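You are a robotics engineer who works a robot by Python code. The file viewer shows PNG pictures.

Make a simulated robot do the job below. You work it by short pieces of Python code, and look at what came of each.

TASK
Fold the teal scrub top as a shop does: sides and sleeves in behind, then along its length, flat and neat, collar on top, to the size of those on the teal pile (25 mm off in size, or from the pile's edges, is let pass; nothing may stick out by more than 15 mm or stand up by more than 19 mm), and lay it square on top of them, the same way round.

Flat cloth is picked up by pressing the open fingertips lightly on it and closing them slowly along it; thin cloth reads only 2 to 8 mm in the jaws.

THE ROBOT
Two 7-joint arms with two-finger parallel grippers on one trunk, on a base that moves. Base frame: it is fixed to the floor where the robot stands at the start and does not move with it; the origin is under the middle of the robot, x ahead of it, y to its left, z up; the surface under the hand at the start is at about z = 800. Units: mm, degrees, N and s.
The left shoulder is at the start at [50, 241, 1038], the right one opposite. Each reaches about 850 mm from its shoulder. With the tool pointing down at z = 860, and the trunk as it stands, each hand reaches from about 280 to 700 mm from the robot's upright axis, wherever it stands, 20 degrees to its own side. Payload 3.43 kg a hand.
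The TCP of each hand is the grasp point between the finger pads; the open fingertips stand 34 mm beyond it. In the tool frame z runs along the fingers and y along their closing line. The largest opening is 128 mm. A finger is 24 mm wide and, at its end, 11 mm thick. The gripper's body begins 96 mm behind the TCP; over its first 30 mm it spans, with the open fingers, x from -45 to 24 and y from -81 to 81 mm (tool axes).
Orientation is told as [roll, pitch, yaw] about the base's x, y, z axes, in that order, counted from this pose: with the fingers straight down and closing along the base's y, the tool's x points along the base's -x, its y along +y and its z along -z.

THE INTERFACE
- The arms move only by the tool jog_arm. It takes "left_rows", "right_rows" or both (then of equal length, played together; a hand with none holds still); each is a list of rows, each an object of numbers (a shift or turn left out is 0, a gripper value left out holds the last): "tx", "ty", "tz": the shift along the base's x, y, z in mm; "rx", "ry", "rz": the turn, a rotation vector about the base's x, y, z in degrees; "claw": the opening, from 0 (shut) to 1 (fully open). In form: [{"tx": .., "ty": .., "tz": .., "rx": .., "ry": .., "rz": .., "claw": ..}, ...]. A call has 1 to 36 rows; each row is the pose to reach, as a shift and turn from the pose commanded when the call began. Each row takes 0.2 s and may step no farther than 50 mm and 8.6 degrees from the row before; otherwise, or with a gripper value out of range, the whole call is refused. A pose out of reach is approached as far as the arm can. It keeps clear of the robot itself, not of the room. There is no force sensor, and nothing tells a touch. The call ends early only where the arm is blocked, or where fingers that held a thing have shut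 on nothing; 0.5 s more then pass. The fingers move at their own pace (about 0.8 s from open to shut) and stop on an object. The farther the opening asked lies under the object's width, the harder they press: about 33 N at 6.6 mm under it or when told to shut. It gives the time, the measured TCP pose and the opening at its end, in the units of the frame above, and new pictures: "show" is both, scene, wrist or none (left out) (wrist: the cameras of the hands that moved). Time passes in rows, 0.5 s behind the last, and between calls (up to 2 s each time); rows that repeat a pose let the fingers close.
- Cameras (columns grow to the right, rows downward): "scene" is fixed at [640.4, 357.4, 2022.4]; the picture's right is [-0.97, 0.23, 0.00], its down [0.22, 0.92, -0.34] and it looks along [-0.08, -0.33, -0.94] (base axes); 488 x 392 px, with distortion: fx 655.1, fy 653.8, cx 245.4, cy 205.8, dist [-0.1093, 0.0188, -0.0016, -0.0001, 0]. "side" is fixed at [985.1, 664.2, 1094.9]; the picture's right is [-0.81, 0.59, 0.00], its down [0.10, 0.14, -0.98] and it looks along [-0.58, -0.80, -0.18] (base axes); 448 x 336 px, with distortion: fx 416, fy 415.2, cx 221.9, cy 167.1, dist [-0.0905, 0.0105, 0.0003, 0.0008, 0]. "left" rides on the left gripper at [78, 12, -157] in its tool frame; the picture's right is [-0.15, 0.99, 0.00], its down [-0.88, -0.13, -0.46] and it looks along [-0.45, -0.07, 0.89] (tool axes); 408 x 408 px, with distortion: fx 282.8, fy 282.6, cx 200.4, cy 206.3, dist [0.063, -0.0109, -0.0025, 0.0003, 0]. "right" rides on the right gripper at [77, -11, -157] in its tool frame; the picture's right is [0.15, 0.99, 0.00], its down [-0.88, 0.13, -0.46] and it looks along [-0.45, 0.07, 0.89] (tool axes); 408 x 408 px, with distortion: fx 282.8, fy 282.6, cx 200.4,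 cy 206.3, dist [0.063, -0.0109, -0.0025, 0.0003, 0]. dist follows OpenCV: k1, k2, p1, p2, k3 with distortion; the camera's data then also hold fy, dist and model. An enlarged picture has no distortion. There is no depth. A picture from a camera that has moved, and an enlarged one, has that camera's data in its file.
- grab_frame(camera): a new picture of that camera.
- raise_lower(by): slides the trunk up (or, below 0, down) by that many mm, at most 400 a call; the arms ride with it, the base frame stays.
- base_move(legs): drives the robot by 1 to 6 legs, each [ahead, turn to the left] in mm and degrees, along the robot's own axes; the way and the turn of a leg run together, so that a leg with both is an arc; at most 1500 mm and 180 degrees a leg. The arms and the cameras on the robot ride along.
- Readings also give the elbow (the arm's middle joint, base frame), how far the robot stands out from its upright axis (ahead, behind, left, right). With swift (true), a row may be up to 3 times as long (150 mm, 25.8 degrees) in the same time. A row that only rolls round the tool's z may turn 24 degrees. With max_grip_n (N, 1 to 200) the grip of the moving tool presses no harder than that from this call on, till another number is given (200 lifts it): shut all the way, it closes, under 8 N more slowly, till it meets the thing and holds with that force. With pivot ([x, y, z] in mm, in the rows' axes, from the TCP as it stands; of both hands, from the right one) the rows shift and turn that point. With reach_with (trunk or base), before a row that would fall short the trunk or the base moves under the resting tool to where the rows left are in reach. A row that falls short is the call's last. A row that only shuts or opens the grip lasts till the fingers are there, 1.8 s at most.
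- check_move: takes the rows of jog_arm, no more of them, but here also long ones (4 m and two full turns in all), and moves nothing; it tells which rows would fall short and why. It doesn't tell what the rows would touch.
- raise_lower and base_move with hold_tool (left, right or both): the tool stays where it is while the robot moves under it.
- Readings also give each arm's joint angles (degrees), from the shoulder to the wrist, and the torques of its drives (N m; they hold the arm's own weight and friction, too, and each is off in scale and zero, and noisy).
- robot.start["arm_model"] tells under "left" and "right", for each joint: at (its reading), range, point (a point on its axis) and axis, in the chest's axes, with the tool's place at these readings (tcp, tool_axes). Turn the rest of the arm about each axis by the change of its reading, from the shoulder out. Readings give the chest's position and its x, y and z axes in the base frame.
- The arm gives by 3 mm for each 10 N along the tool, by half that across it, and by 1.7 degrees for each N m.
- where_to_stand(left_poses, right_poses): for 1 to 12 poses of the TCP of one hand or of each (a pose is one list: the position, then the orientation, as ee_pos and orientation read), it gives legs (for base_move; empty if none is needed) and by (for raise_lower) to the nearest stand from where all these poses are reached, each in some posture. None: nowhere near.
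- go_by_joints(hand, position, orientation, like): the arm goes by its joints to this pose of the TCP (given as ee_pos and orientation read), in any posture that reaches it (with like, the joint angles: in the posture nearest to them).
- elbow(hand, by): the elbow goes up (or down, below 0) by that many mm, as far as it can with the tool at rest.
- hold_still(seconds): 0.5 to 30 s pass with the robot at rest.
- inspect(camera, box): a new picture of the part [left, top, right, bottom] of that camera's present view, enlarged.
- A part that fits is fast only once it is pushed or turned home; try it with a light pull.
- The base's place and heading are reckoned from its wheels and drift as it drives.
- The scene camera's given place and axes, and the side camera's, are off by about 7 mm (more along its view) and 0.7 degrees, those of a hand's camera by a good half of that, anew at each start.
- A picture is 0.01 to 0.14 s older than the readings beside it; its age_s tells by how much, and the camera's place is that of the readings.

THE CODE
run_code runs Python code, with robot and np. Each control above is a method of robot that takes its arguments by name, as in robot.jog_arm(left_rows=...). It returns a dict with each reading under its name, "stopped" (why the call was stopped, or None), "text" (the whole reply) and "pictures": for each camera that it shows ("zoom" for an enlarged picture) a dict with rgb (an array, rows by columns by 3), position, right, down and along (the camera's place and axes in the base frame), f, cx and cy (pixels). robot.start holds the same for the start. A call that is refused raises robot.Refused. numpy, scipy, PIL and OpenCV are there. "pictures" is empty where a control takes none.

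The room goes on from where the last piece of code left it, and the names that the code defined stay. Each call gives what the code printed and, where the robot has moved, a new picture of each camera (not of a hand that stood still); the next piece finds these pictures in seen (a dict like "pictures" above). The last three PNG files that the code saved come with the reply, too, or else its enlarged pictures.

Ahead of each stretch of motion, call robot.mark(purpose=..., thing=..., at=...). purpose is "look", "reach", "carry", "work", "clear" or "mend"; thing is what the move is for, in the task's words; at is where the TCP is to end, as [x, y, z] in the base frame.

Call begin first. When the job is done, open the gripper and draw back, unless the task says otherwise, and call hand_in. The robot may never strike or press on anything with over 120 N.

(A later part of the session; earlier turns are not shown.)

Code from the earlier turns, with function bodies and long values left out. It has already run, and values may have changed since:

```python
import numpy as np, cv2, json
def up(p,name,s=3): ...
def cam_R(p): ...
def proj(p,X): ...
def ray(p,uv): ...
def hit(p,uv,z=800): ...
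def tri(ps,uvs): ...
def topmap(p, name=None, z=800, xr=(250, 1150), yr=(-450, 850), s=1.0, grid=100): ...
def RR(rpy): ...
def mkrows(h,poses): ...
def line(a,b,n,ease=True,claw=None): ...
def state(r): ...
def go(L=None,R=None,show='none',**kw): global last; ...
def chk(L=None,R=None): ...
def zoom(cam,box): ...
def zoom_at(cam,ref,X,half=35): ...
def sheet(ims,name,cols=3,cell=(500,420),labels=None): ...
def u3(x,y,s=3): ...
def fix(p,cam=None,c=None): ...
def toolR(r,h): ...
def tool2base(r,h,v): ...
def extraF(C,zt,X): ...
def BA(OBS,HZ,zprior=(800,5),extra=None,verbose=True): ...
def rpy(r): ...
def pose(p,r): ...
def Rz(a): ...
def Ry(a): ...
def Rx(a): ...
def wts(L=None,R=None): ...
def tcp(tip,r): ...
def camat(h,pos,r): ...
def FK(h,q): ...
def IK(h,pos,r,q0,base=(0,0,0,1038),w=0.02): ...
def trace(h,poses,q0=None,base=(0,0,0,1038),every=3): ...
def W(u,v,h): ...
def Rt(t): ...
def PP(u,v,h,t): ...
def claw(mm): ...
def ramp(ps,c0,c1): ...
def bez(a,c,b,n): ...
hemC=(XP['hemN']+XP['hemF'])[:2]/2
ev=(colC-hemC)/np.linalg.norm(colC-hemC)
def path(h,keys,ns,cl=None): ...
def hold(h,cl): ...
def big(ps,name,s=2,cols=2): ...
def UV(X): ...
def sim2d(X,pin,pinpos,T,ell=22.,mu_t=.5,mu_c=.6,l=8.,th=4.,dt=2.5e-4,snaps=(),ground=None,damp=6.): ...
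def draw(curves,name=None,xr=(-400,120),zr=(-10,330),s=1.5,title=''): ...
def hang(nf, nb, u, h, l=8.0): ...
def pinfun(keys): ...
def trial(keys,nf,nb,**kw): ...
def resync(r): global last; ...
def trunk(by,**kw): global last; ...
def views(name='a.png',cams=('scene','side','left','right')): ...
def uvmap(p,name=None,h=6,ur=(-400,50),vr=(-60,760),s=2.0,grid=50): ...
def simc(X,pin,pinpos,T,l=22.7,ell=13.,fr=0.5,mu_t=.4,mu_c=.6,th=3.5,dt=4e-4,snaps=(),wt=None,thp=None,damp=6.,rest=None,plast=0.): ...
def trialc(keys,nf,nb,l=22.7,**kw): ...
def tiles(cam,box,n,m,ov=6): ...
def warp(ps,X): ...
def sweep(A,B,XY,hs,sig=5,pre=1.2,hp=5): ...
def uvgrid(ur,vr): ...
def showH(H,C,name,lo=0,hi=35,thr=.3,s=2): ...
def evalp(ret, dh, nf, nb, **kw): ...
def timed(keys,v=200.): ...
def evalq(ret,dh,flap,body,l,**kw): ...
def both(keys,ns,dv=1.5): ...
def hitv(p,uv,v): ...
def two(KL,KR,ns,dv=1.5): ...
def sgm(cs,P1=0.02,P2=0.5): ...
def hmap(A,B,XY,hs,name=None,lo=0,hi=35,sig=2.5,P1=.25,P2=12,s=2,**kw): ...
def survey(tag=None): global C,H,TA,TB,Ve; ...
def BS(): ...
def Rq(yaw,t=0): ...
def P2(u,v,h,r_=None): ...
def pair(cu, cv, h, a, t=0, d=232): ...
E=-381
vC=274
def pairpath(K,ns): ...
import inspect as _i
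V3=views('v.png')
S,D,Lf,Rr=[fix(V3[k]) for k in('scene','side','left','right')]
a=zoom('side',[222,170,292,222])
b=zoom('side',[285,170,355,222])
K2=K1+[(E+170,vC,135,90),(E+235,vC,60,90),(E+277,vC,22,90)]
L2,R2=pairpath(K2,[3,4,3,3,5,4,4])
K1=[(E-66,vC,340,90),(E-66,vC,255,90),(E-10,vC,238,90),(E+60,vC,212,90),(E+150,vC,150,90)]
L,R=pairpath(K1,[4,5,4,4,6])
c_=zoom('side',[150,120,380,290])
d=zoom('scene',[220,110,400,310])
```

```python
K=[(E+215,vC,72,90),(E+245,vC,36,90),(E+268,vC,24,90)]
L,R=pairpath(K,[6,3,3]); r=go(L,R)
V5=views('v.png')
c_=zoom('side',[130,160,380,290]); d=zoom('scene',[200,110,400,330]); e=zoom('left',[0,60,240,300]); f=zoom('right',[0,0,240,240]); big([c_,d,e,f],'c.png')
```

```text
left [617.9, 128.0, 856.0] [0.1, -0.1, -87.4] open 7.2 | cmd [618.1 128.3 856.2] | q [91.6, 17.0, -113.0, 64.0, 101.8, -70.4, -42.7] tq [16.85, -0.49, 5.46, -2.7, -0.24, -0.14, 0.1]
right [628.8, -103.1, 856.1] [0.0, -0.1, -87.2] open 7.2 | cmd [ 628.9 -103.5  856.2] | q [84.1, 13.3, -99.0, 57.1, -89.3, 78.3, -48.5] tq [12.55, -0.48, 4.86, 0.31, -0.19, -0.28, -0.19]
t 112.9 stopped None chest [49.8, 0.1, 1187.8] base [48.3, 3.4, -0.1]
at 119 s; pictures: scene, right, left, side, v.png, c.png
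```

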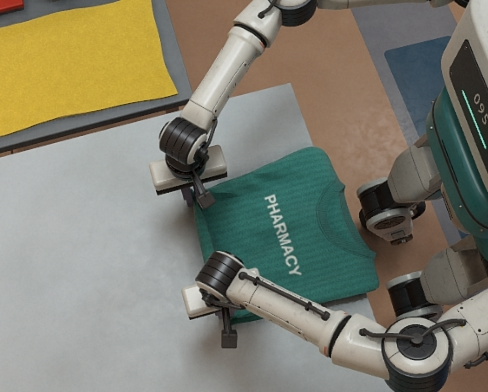

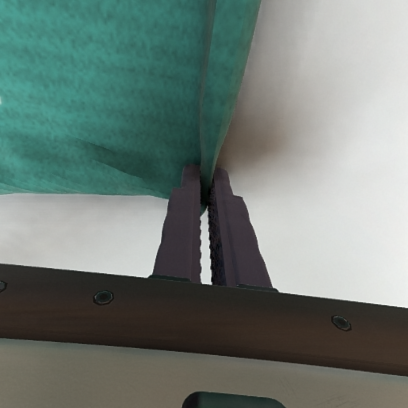

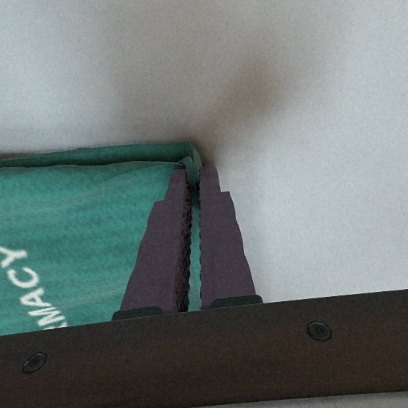

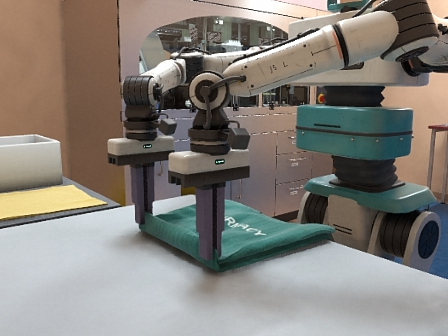

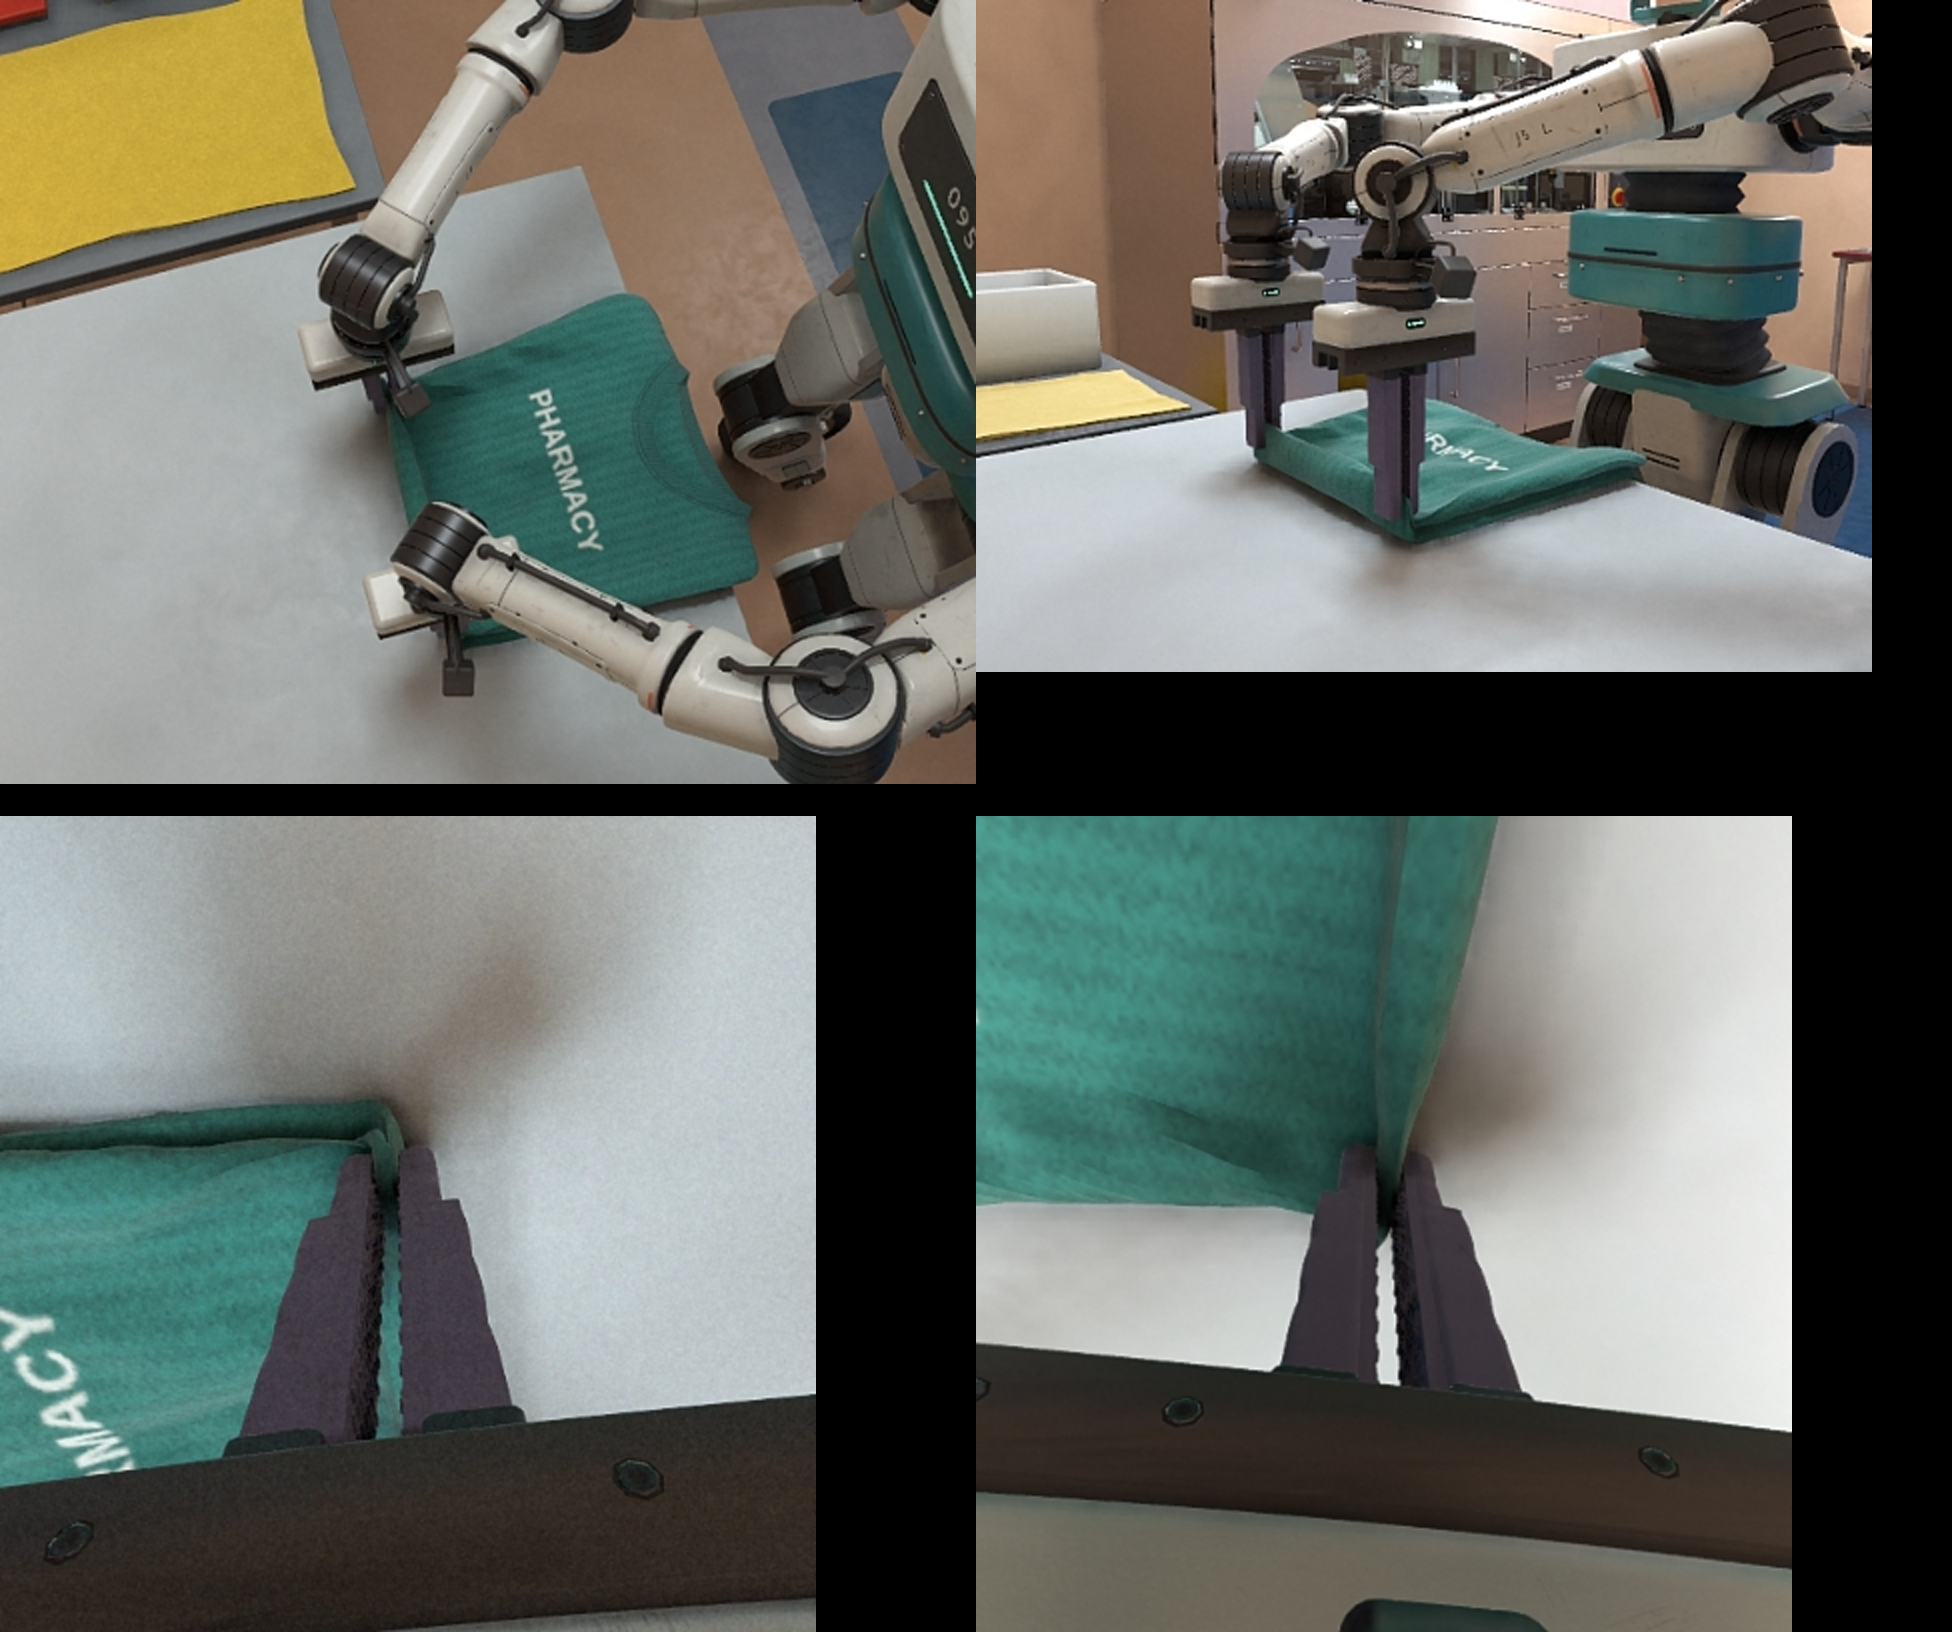

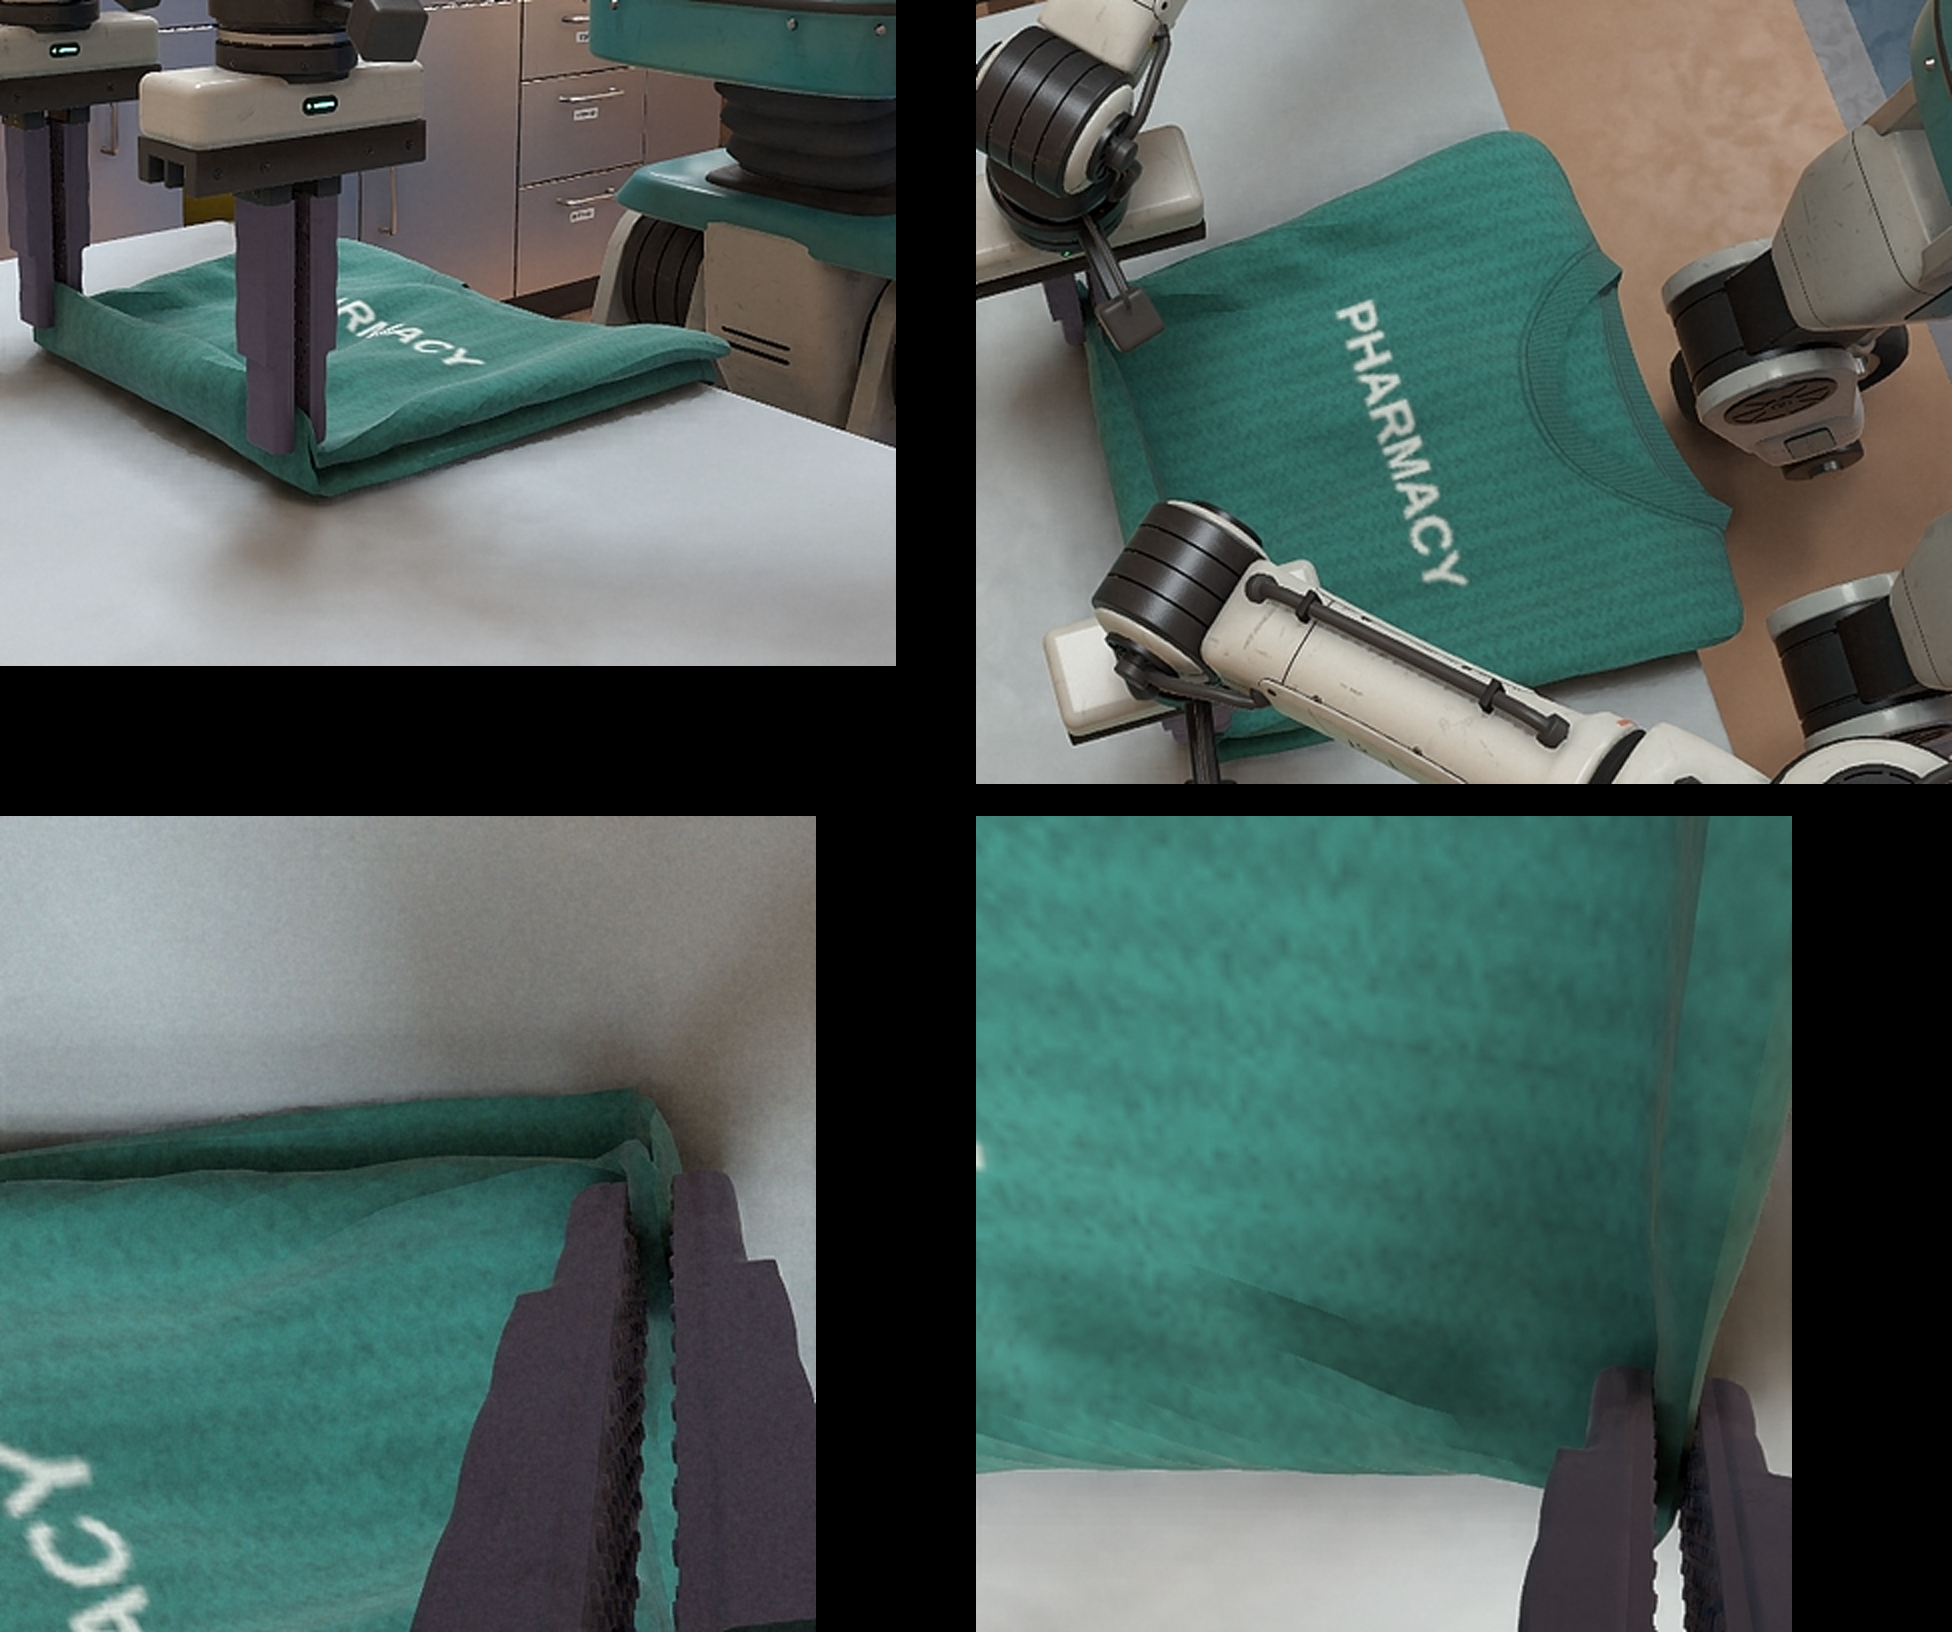

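```python
TA=tiles('scene',(170,120,400,340),3,3); TB=tiles('side',(130,190,350,285),4,2)
m1=uvmap([V5['scene']]+TA,'b.png',h=25,ur=(-470,-50),vr=(80,460),s=2.5)
XY=uvgrid((-460,-80),(110,440)); H,C=hmap(TA,TB,XY,np.arange(-10,56,.5),'a.png',lo=0,hi=50)
a=zoom('side',[290,210,350,255]); b=zoom('side',[200,225,290,280]); c_=zoom('scene',[340,250,400,310]); d=zoom('scene',[290,135,350,195]); big([a,b,c_,d],'c.png')
```

```text
at 133 s; pictures: b.png, a.png, c.png
```

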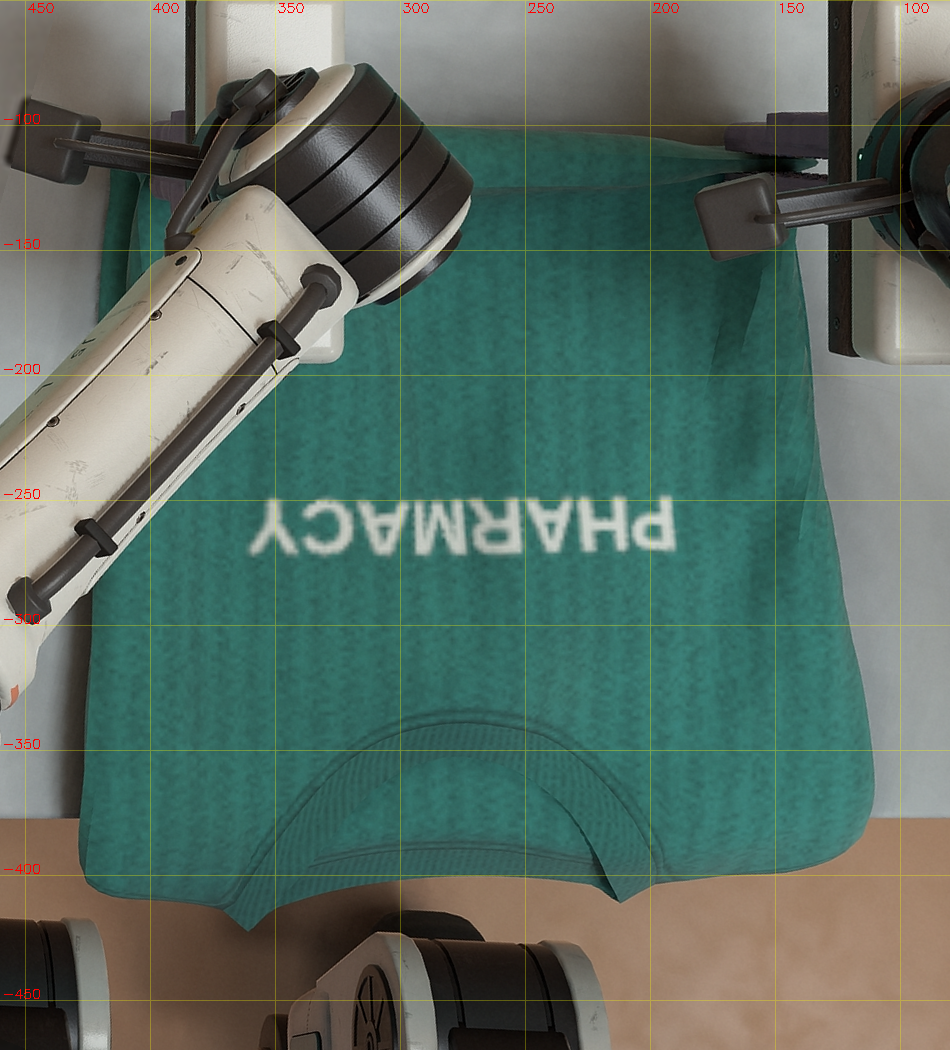

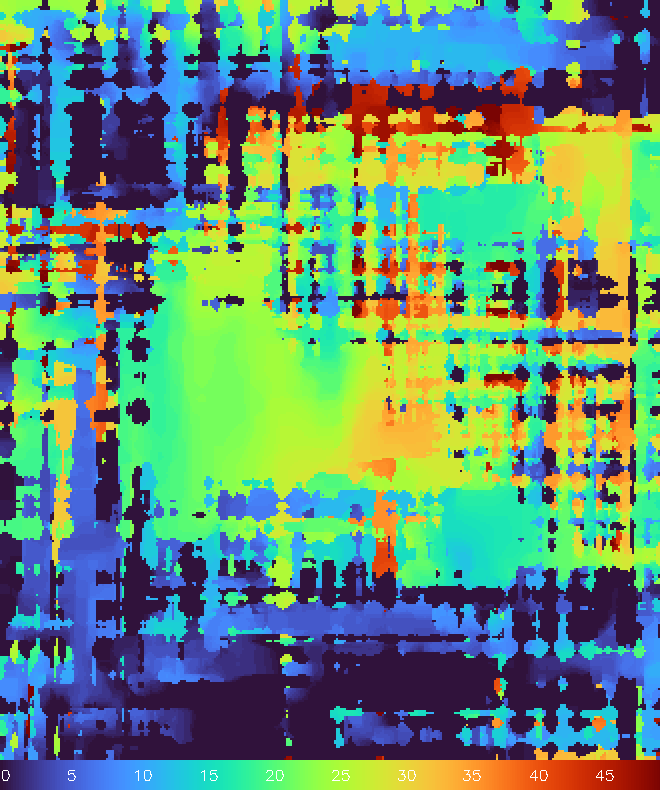

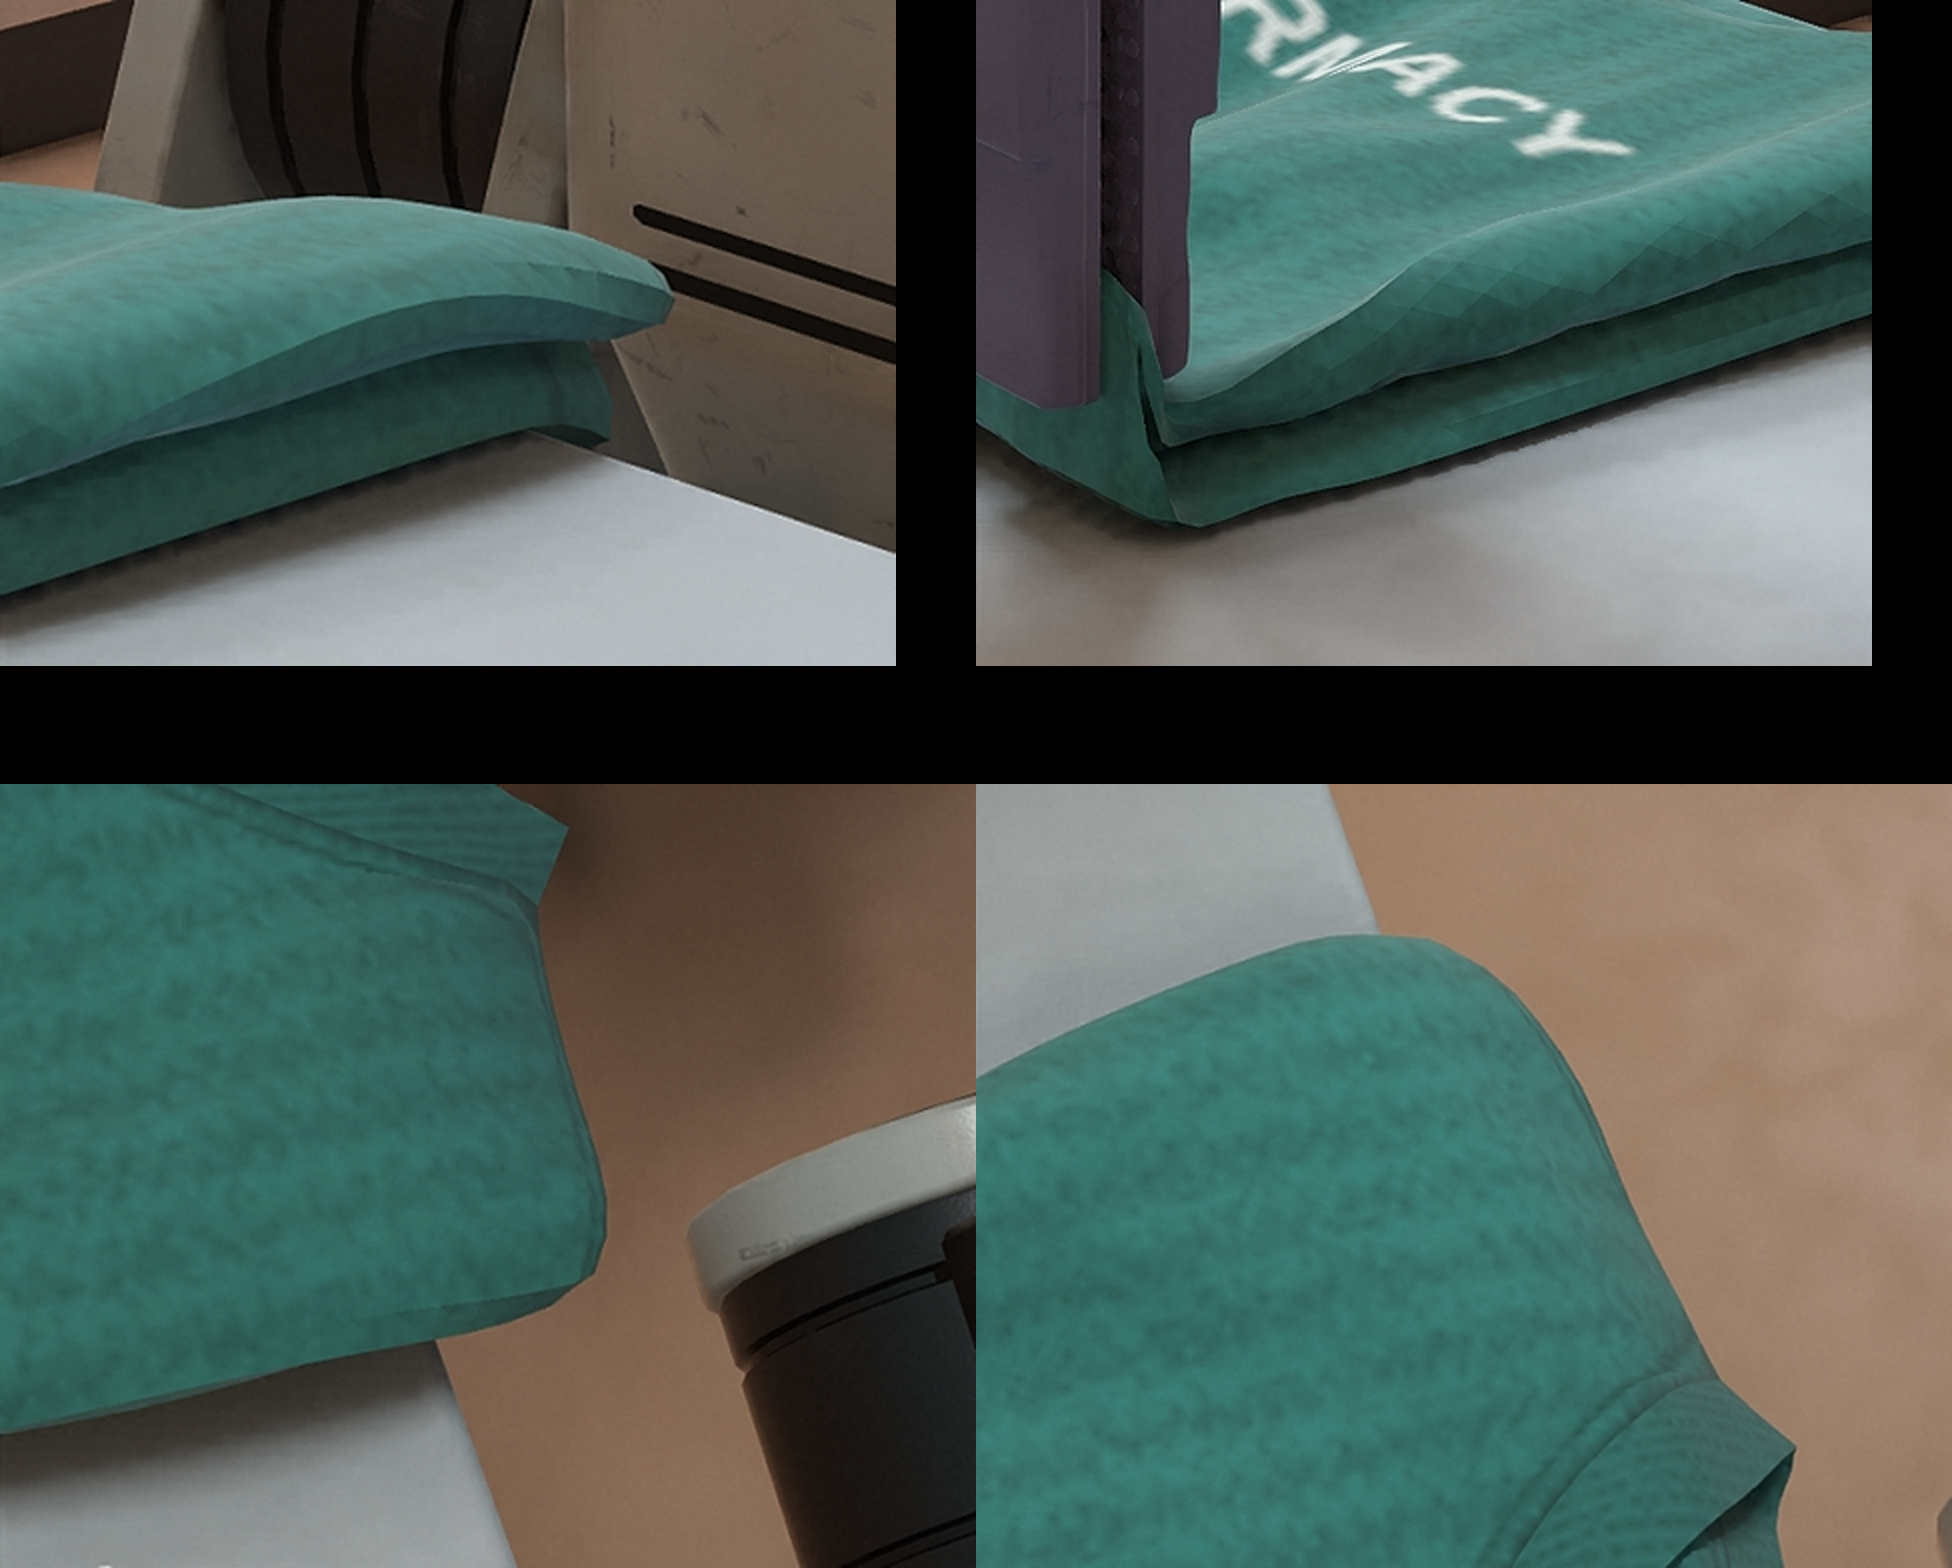

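```python
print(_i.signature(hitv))
def zp(p,x,y,ox=0,oy=0,s=2): return ((x-ox)/s,(y-oy)/s)
A_,C_,D_=fix(a),fix(c_),fix(d)
for v in(415,425):
    for nm,xy in[('edge',(530,432)),('hem bot',(608,440)),('hem top',(585,345)),('sh',(672,298)),('shtop',(340,198))]:
        o,dr=A_['position'],ray(A_,zp(a,*xy)); dr=dr[1] if isinstance(dr,tuple) else dr
        t=(v-(o[:2]-hemC)@ev)/(dr[:2]@ev); print(v,nm,UV(o+t*dr))
X=tri([A_,C_],[zp(a,672,298),zp(c_,595,1272,0,784)]); print(UV(X[0]),X[1])
e=zoom('side',[150,190,230,235]); f=zoom('side',[215,190,295,235]); g=zoom('right',[0,130,140,230]); h_=zoom('left',[0,110,140,210]); big([e,f,g,h_],'c.png')
```

```text
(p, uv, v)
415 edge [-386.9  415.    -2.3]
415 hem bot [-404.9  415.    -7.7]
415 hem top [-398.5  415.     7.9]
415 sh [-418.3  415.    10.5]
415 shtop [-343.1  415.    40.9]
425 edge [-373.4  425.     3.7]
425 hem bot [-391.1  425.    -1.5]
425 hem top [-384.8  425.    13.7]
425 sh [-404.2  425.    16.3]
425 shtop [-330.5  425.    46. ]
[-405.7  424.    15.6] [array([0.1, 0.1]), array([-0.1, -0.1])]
at 135 s; pictures: c.png
```

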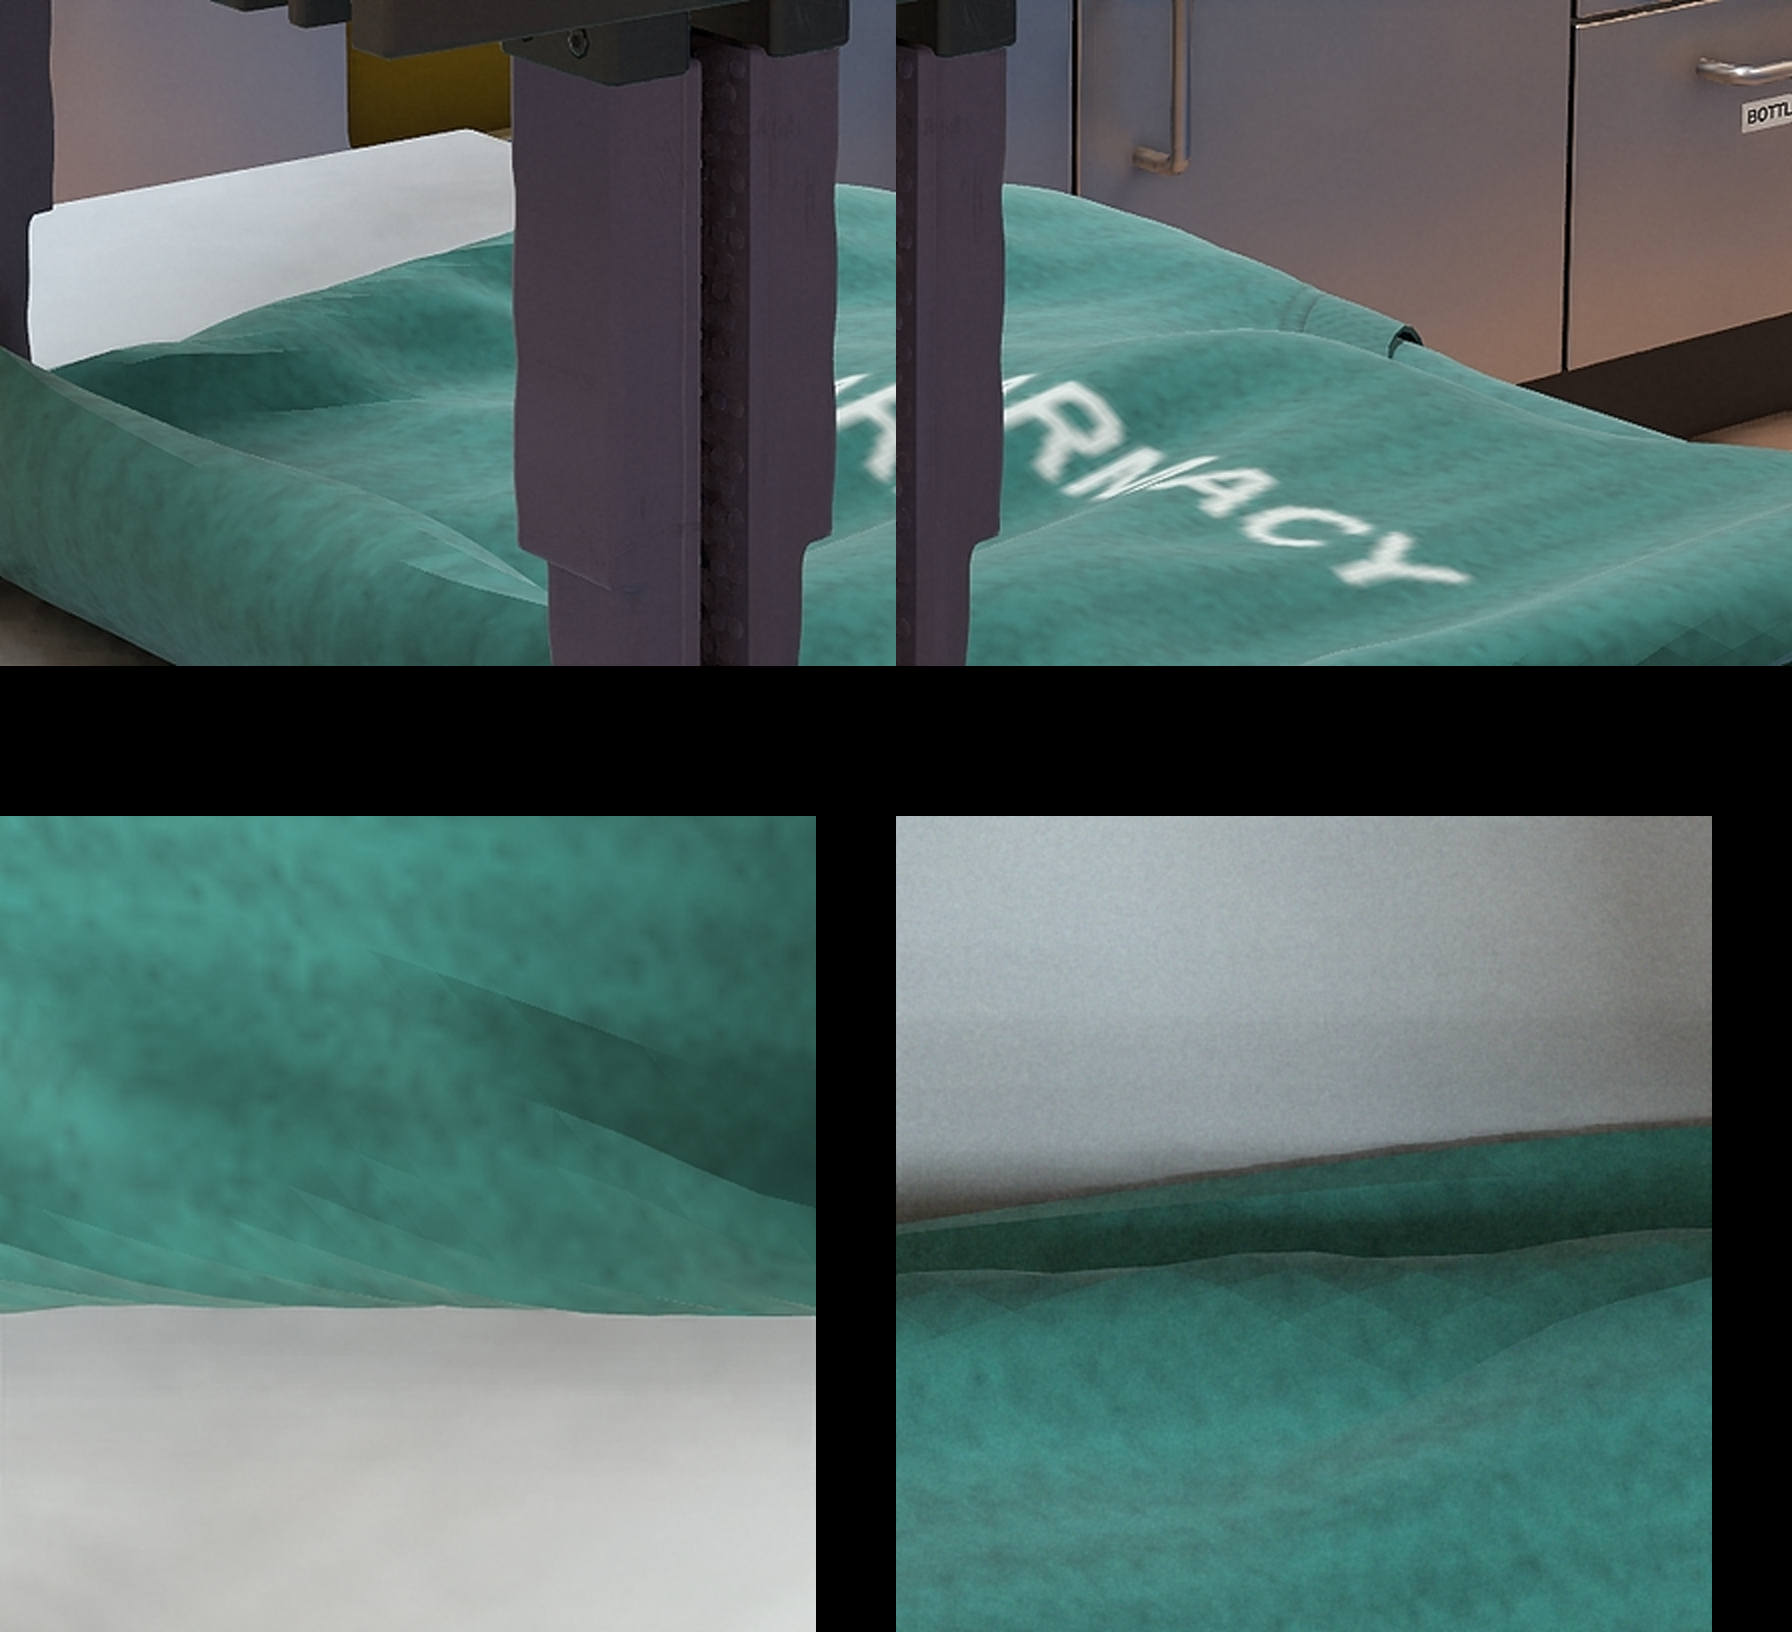

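```python
E_,F_=fix(e),fix(f)
def rayv(p,uv,v):
    o,dr=p['position'],ray(p,uv); dr=dr[1] if isinstance(dr,tuple) else dr
    t=(v-(o[:2]-hemC)@ev)/(dr[:2]@ev); return UV(o+t*dr)
for p,xy in[(E_,zp(e,170,345)),(E_,zp(e,300,292)),(E_,zp(e,500,236)),(F_,zp(f,1010,184,896)),(F_,zp(f,1100,205,896)),(F_,zp(f,1200,245,896)),(F_,zp(f,1310,285,896))]:
    print([rayv(p,xy,v).tolist() for v in(125,140,155)])
print('bump',[rayv(F_,zp(f,1260,330,896),v).tolist() for v in(240,255,270)])
# better height map with single mosaics
def mosaic(cam,box,n,m): return tiles(cam,box,n,m,ov=10)
TA=mosaic('scene',(190,135,390,330),3,3); TB=mosaic('side',(135,195,345,280),4,2)
XY=uvgrid((-440,-90),(100,440))
H,C=hmap(TA,TB,XY,np.arange(0,56,.5),'a.png',lo=0,hi=50,sig=4,P1=.4,P2=30,s=3)
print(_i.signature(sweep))
```

```text
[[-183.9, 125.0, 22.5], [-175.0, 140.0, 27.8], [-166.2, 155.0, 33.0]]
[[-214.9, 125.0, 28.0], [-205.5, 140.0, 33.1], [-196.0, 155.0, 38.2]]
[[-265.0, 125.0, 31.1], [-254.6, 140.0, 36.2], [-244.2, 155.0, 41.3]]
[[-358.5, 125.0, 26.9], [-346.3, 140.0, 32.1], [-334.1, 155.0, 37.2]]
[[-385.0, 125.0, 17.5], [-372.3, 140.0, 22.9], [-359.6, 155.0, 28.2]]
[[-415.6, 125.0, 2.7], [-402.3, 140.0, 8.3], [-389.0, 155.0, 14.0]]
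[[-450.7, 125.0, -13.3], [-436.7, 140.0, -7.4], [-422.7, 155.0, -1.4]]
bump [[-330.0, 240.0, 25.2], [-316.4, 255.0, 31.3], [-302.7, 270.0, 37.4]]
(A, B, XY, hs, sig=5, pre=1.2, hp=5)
at 135 s; pictures: a.png
```

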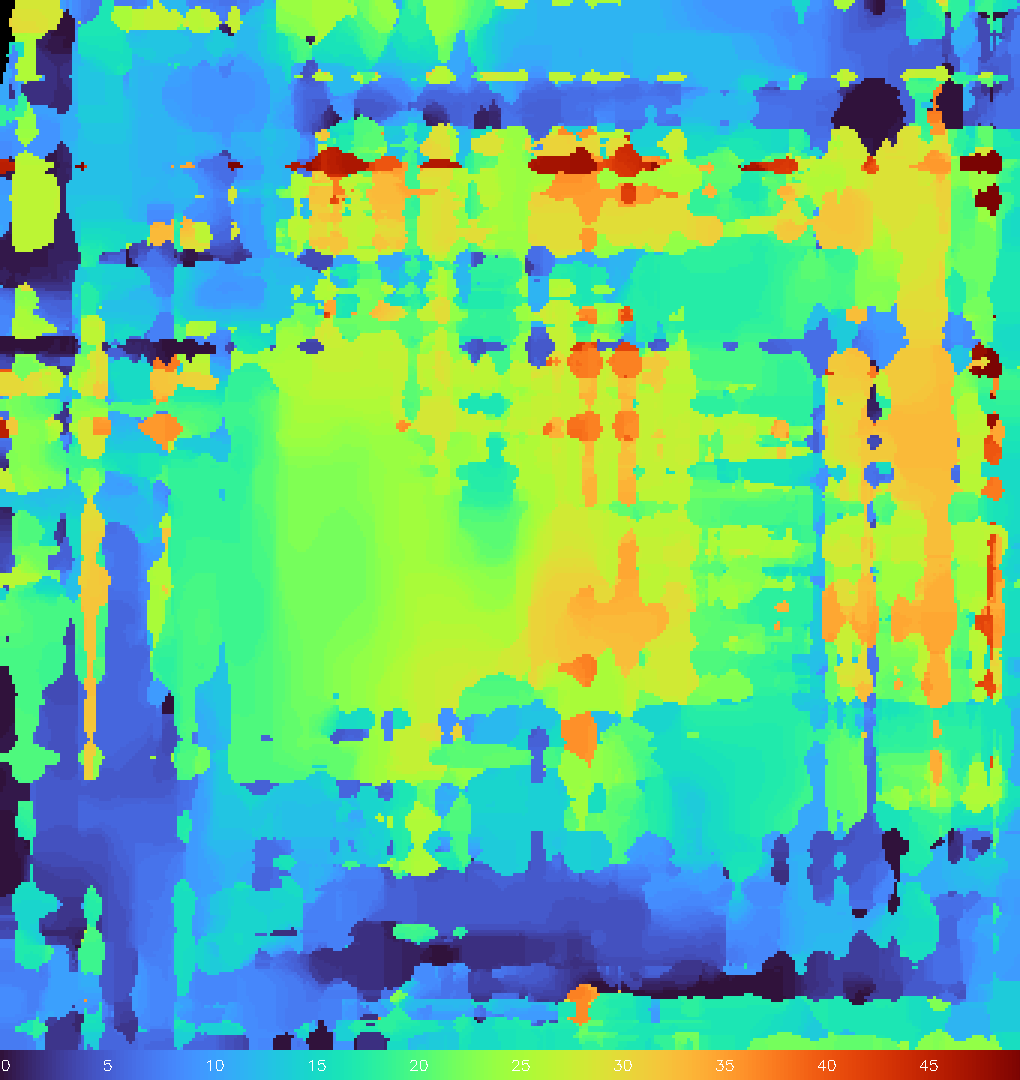

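```python
robot.mark(purpose='work',thing='teal scrub top, lay the lengthwise fold flat',at=[float(x) for x in pair(E+312,vC,13,90)[0][0]])
def pr(du,h,o,d=232):
    a,b=pair(E+268+du,vC,h,90,d=d); return (a[0],a[1],claw(o)),(b[0],b[1],claw(o))
seq=[pr(0,24,16),pr(4,24,30),pr(10,24,42),pr(17,24,50),pr(25,24,50),pr(33,24,50),pr(40,23,50),pr(44,20,50),pr(45,16,50),pr(45,13,50),pr(45,13,50),pr(45,30,50),pr(45,60,50),pr(42,90,50)]
L=[s[0] for s in seq]; R=[s[1] for s in seq]; chk(L,R)
r=go(L,R)
V6=views('v.png')
c_=zoom('side',[120,190,260,295]); d=zoom('side',[220,185,360,290]); big([c_,d],'c.png')
```

```text
every row is in reach
left [660.3, 130.0, 921.7] [0.2, 0.0, -87.4] open 49.7 | cmd [660.  130.2 922.2] | q [94.8, 11.7, -109.0, 49.3, 105.5, -79.4, -52.1] tq [18.0, 0.51, 5.09, -3.33, -0.02, -0.32, -0.04]
right [671.5, -102.1, 922.2] [0.0, -0.1, -87.3] open 49.7 | cmd [ 670.9 -101.5  922.2] | q [89.0, 5.3, -95.9, 38.8, -86.0, 85.5, -59.3] tq [12.9, -0.09, 3.95, -0.09, 0.11, 0.02, -0.09]
t 142.9 stopped None chest [50.2, 0.1, 1188.0] base [48.3, 3.4, -0.1]
at 143 s; pictures: scene, right, left, side, v.png, c.png
```

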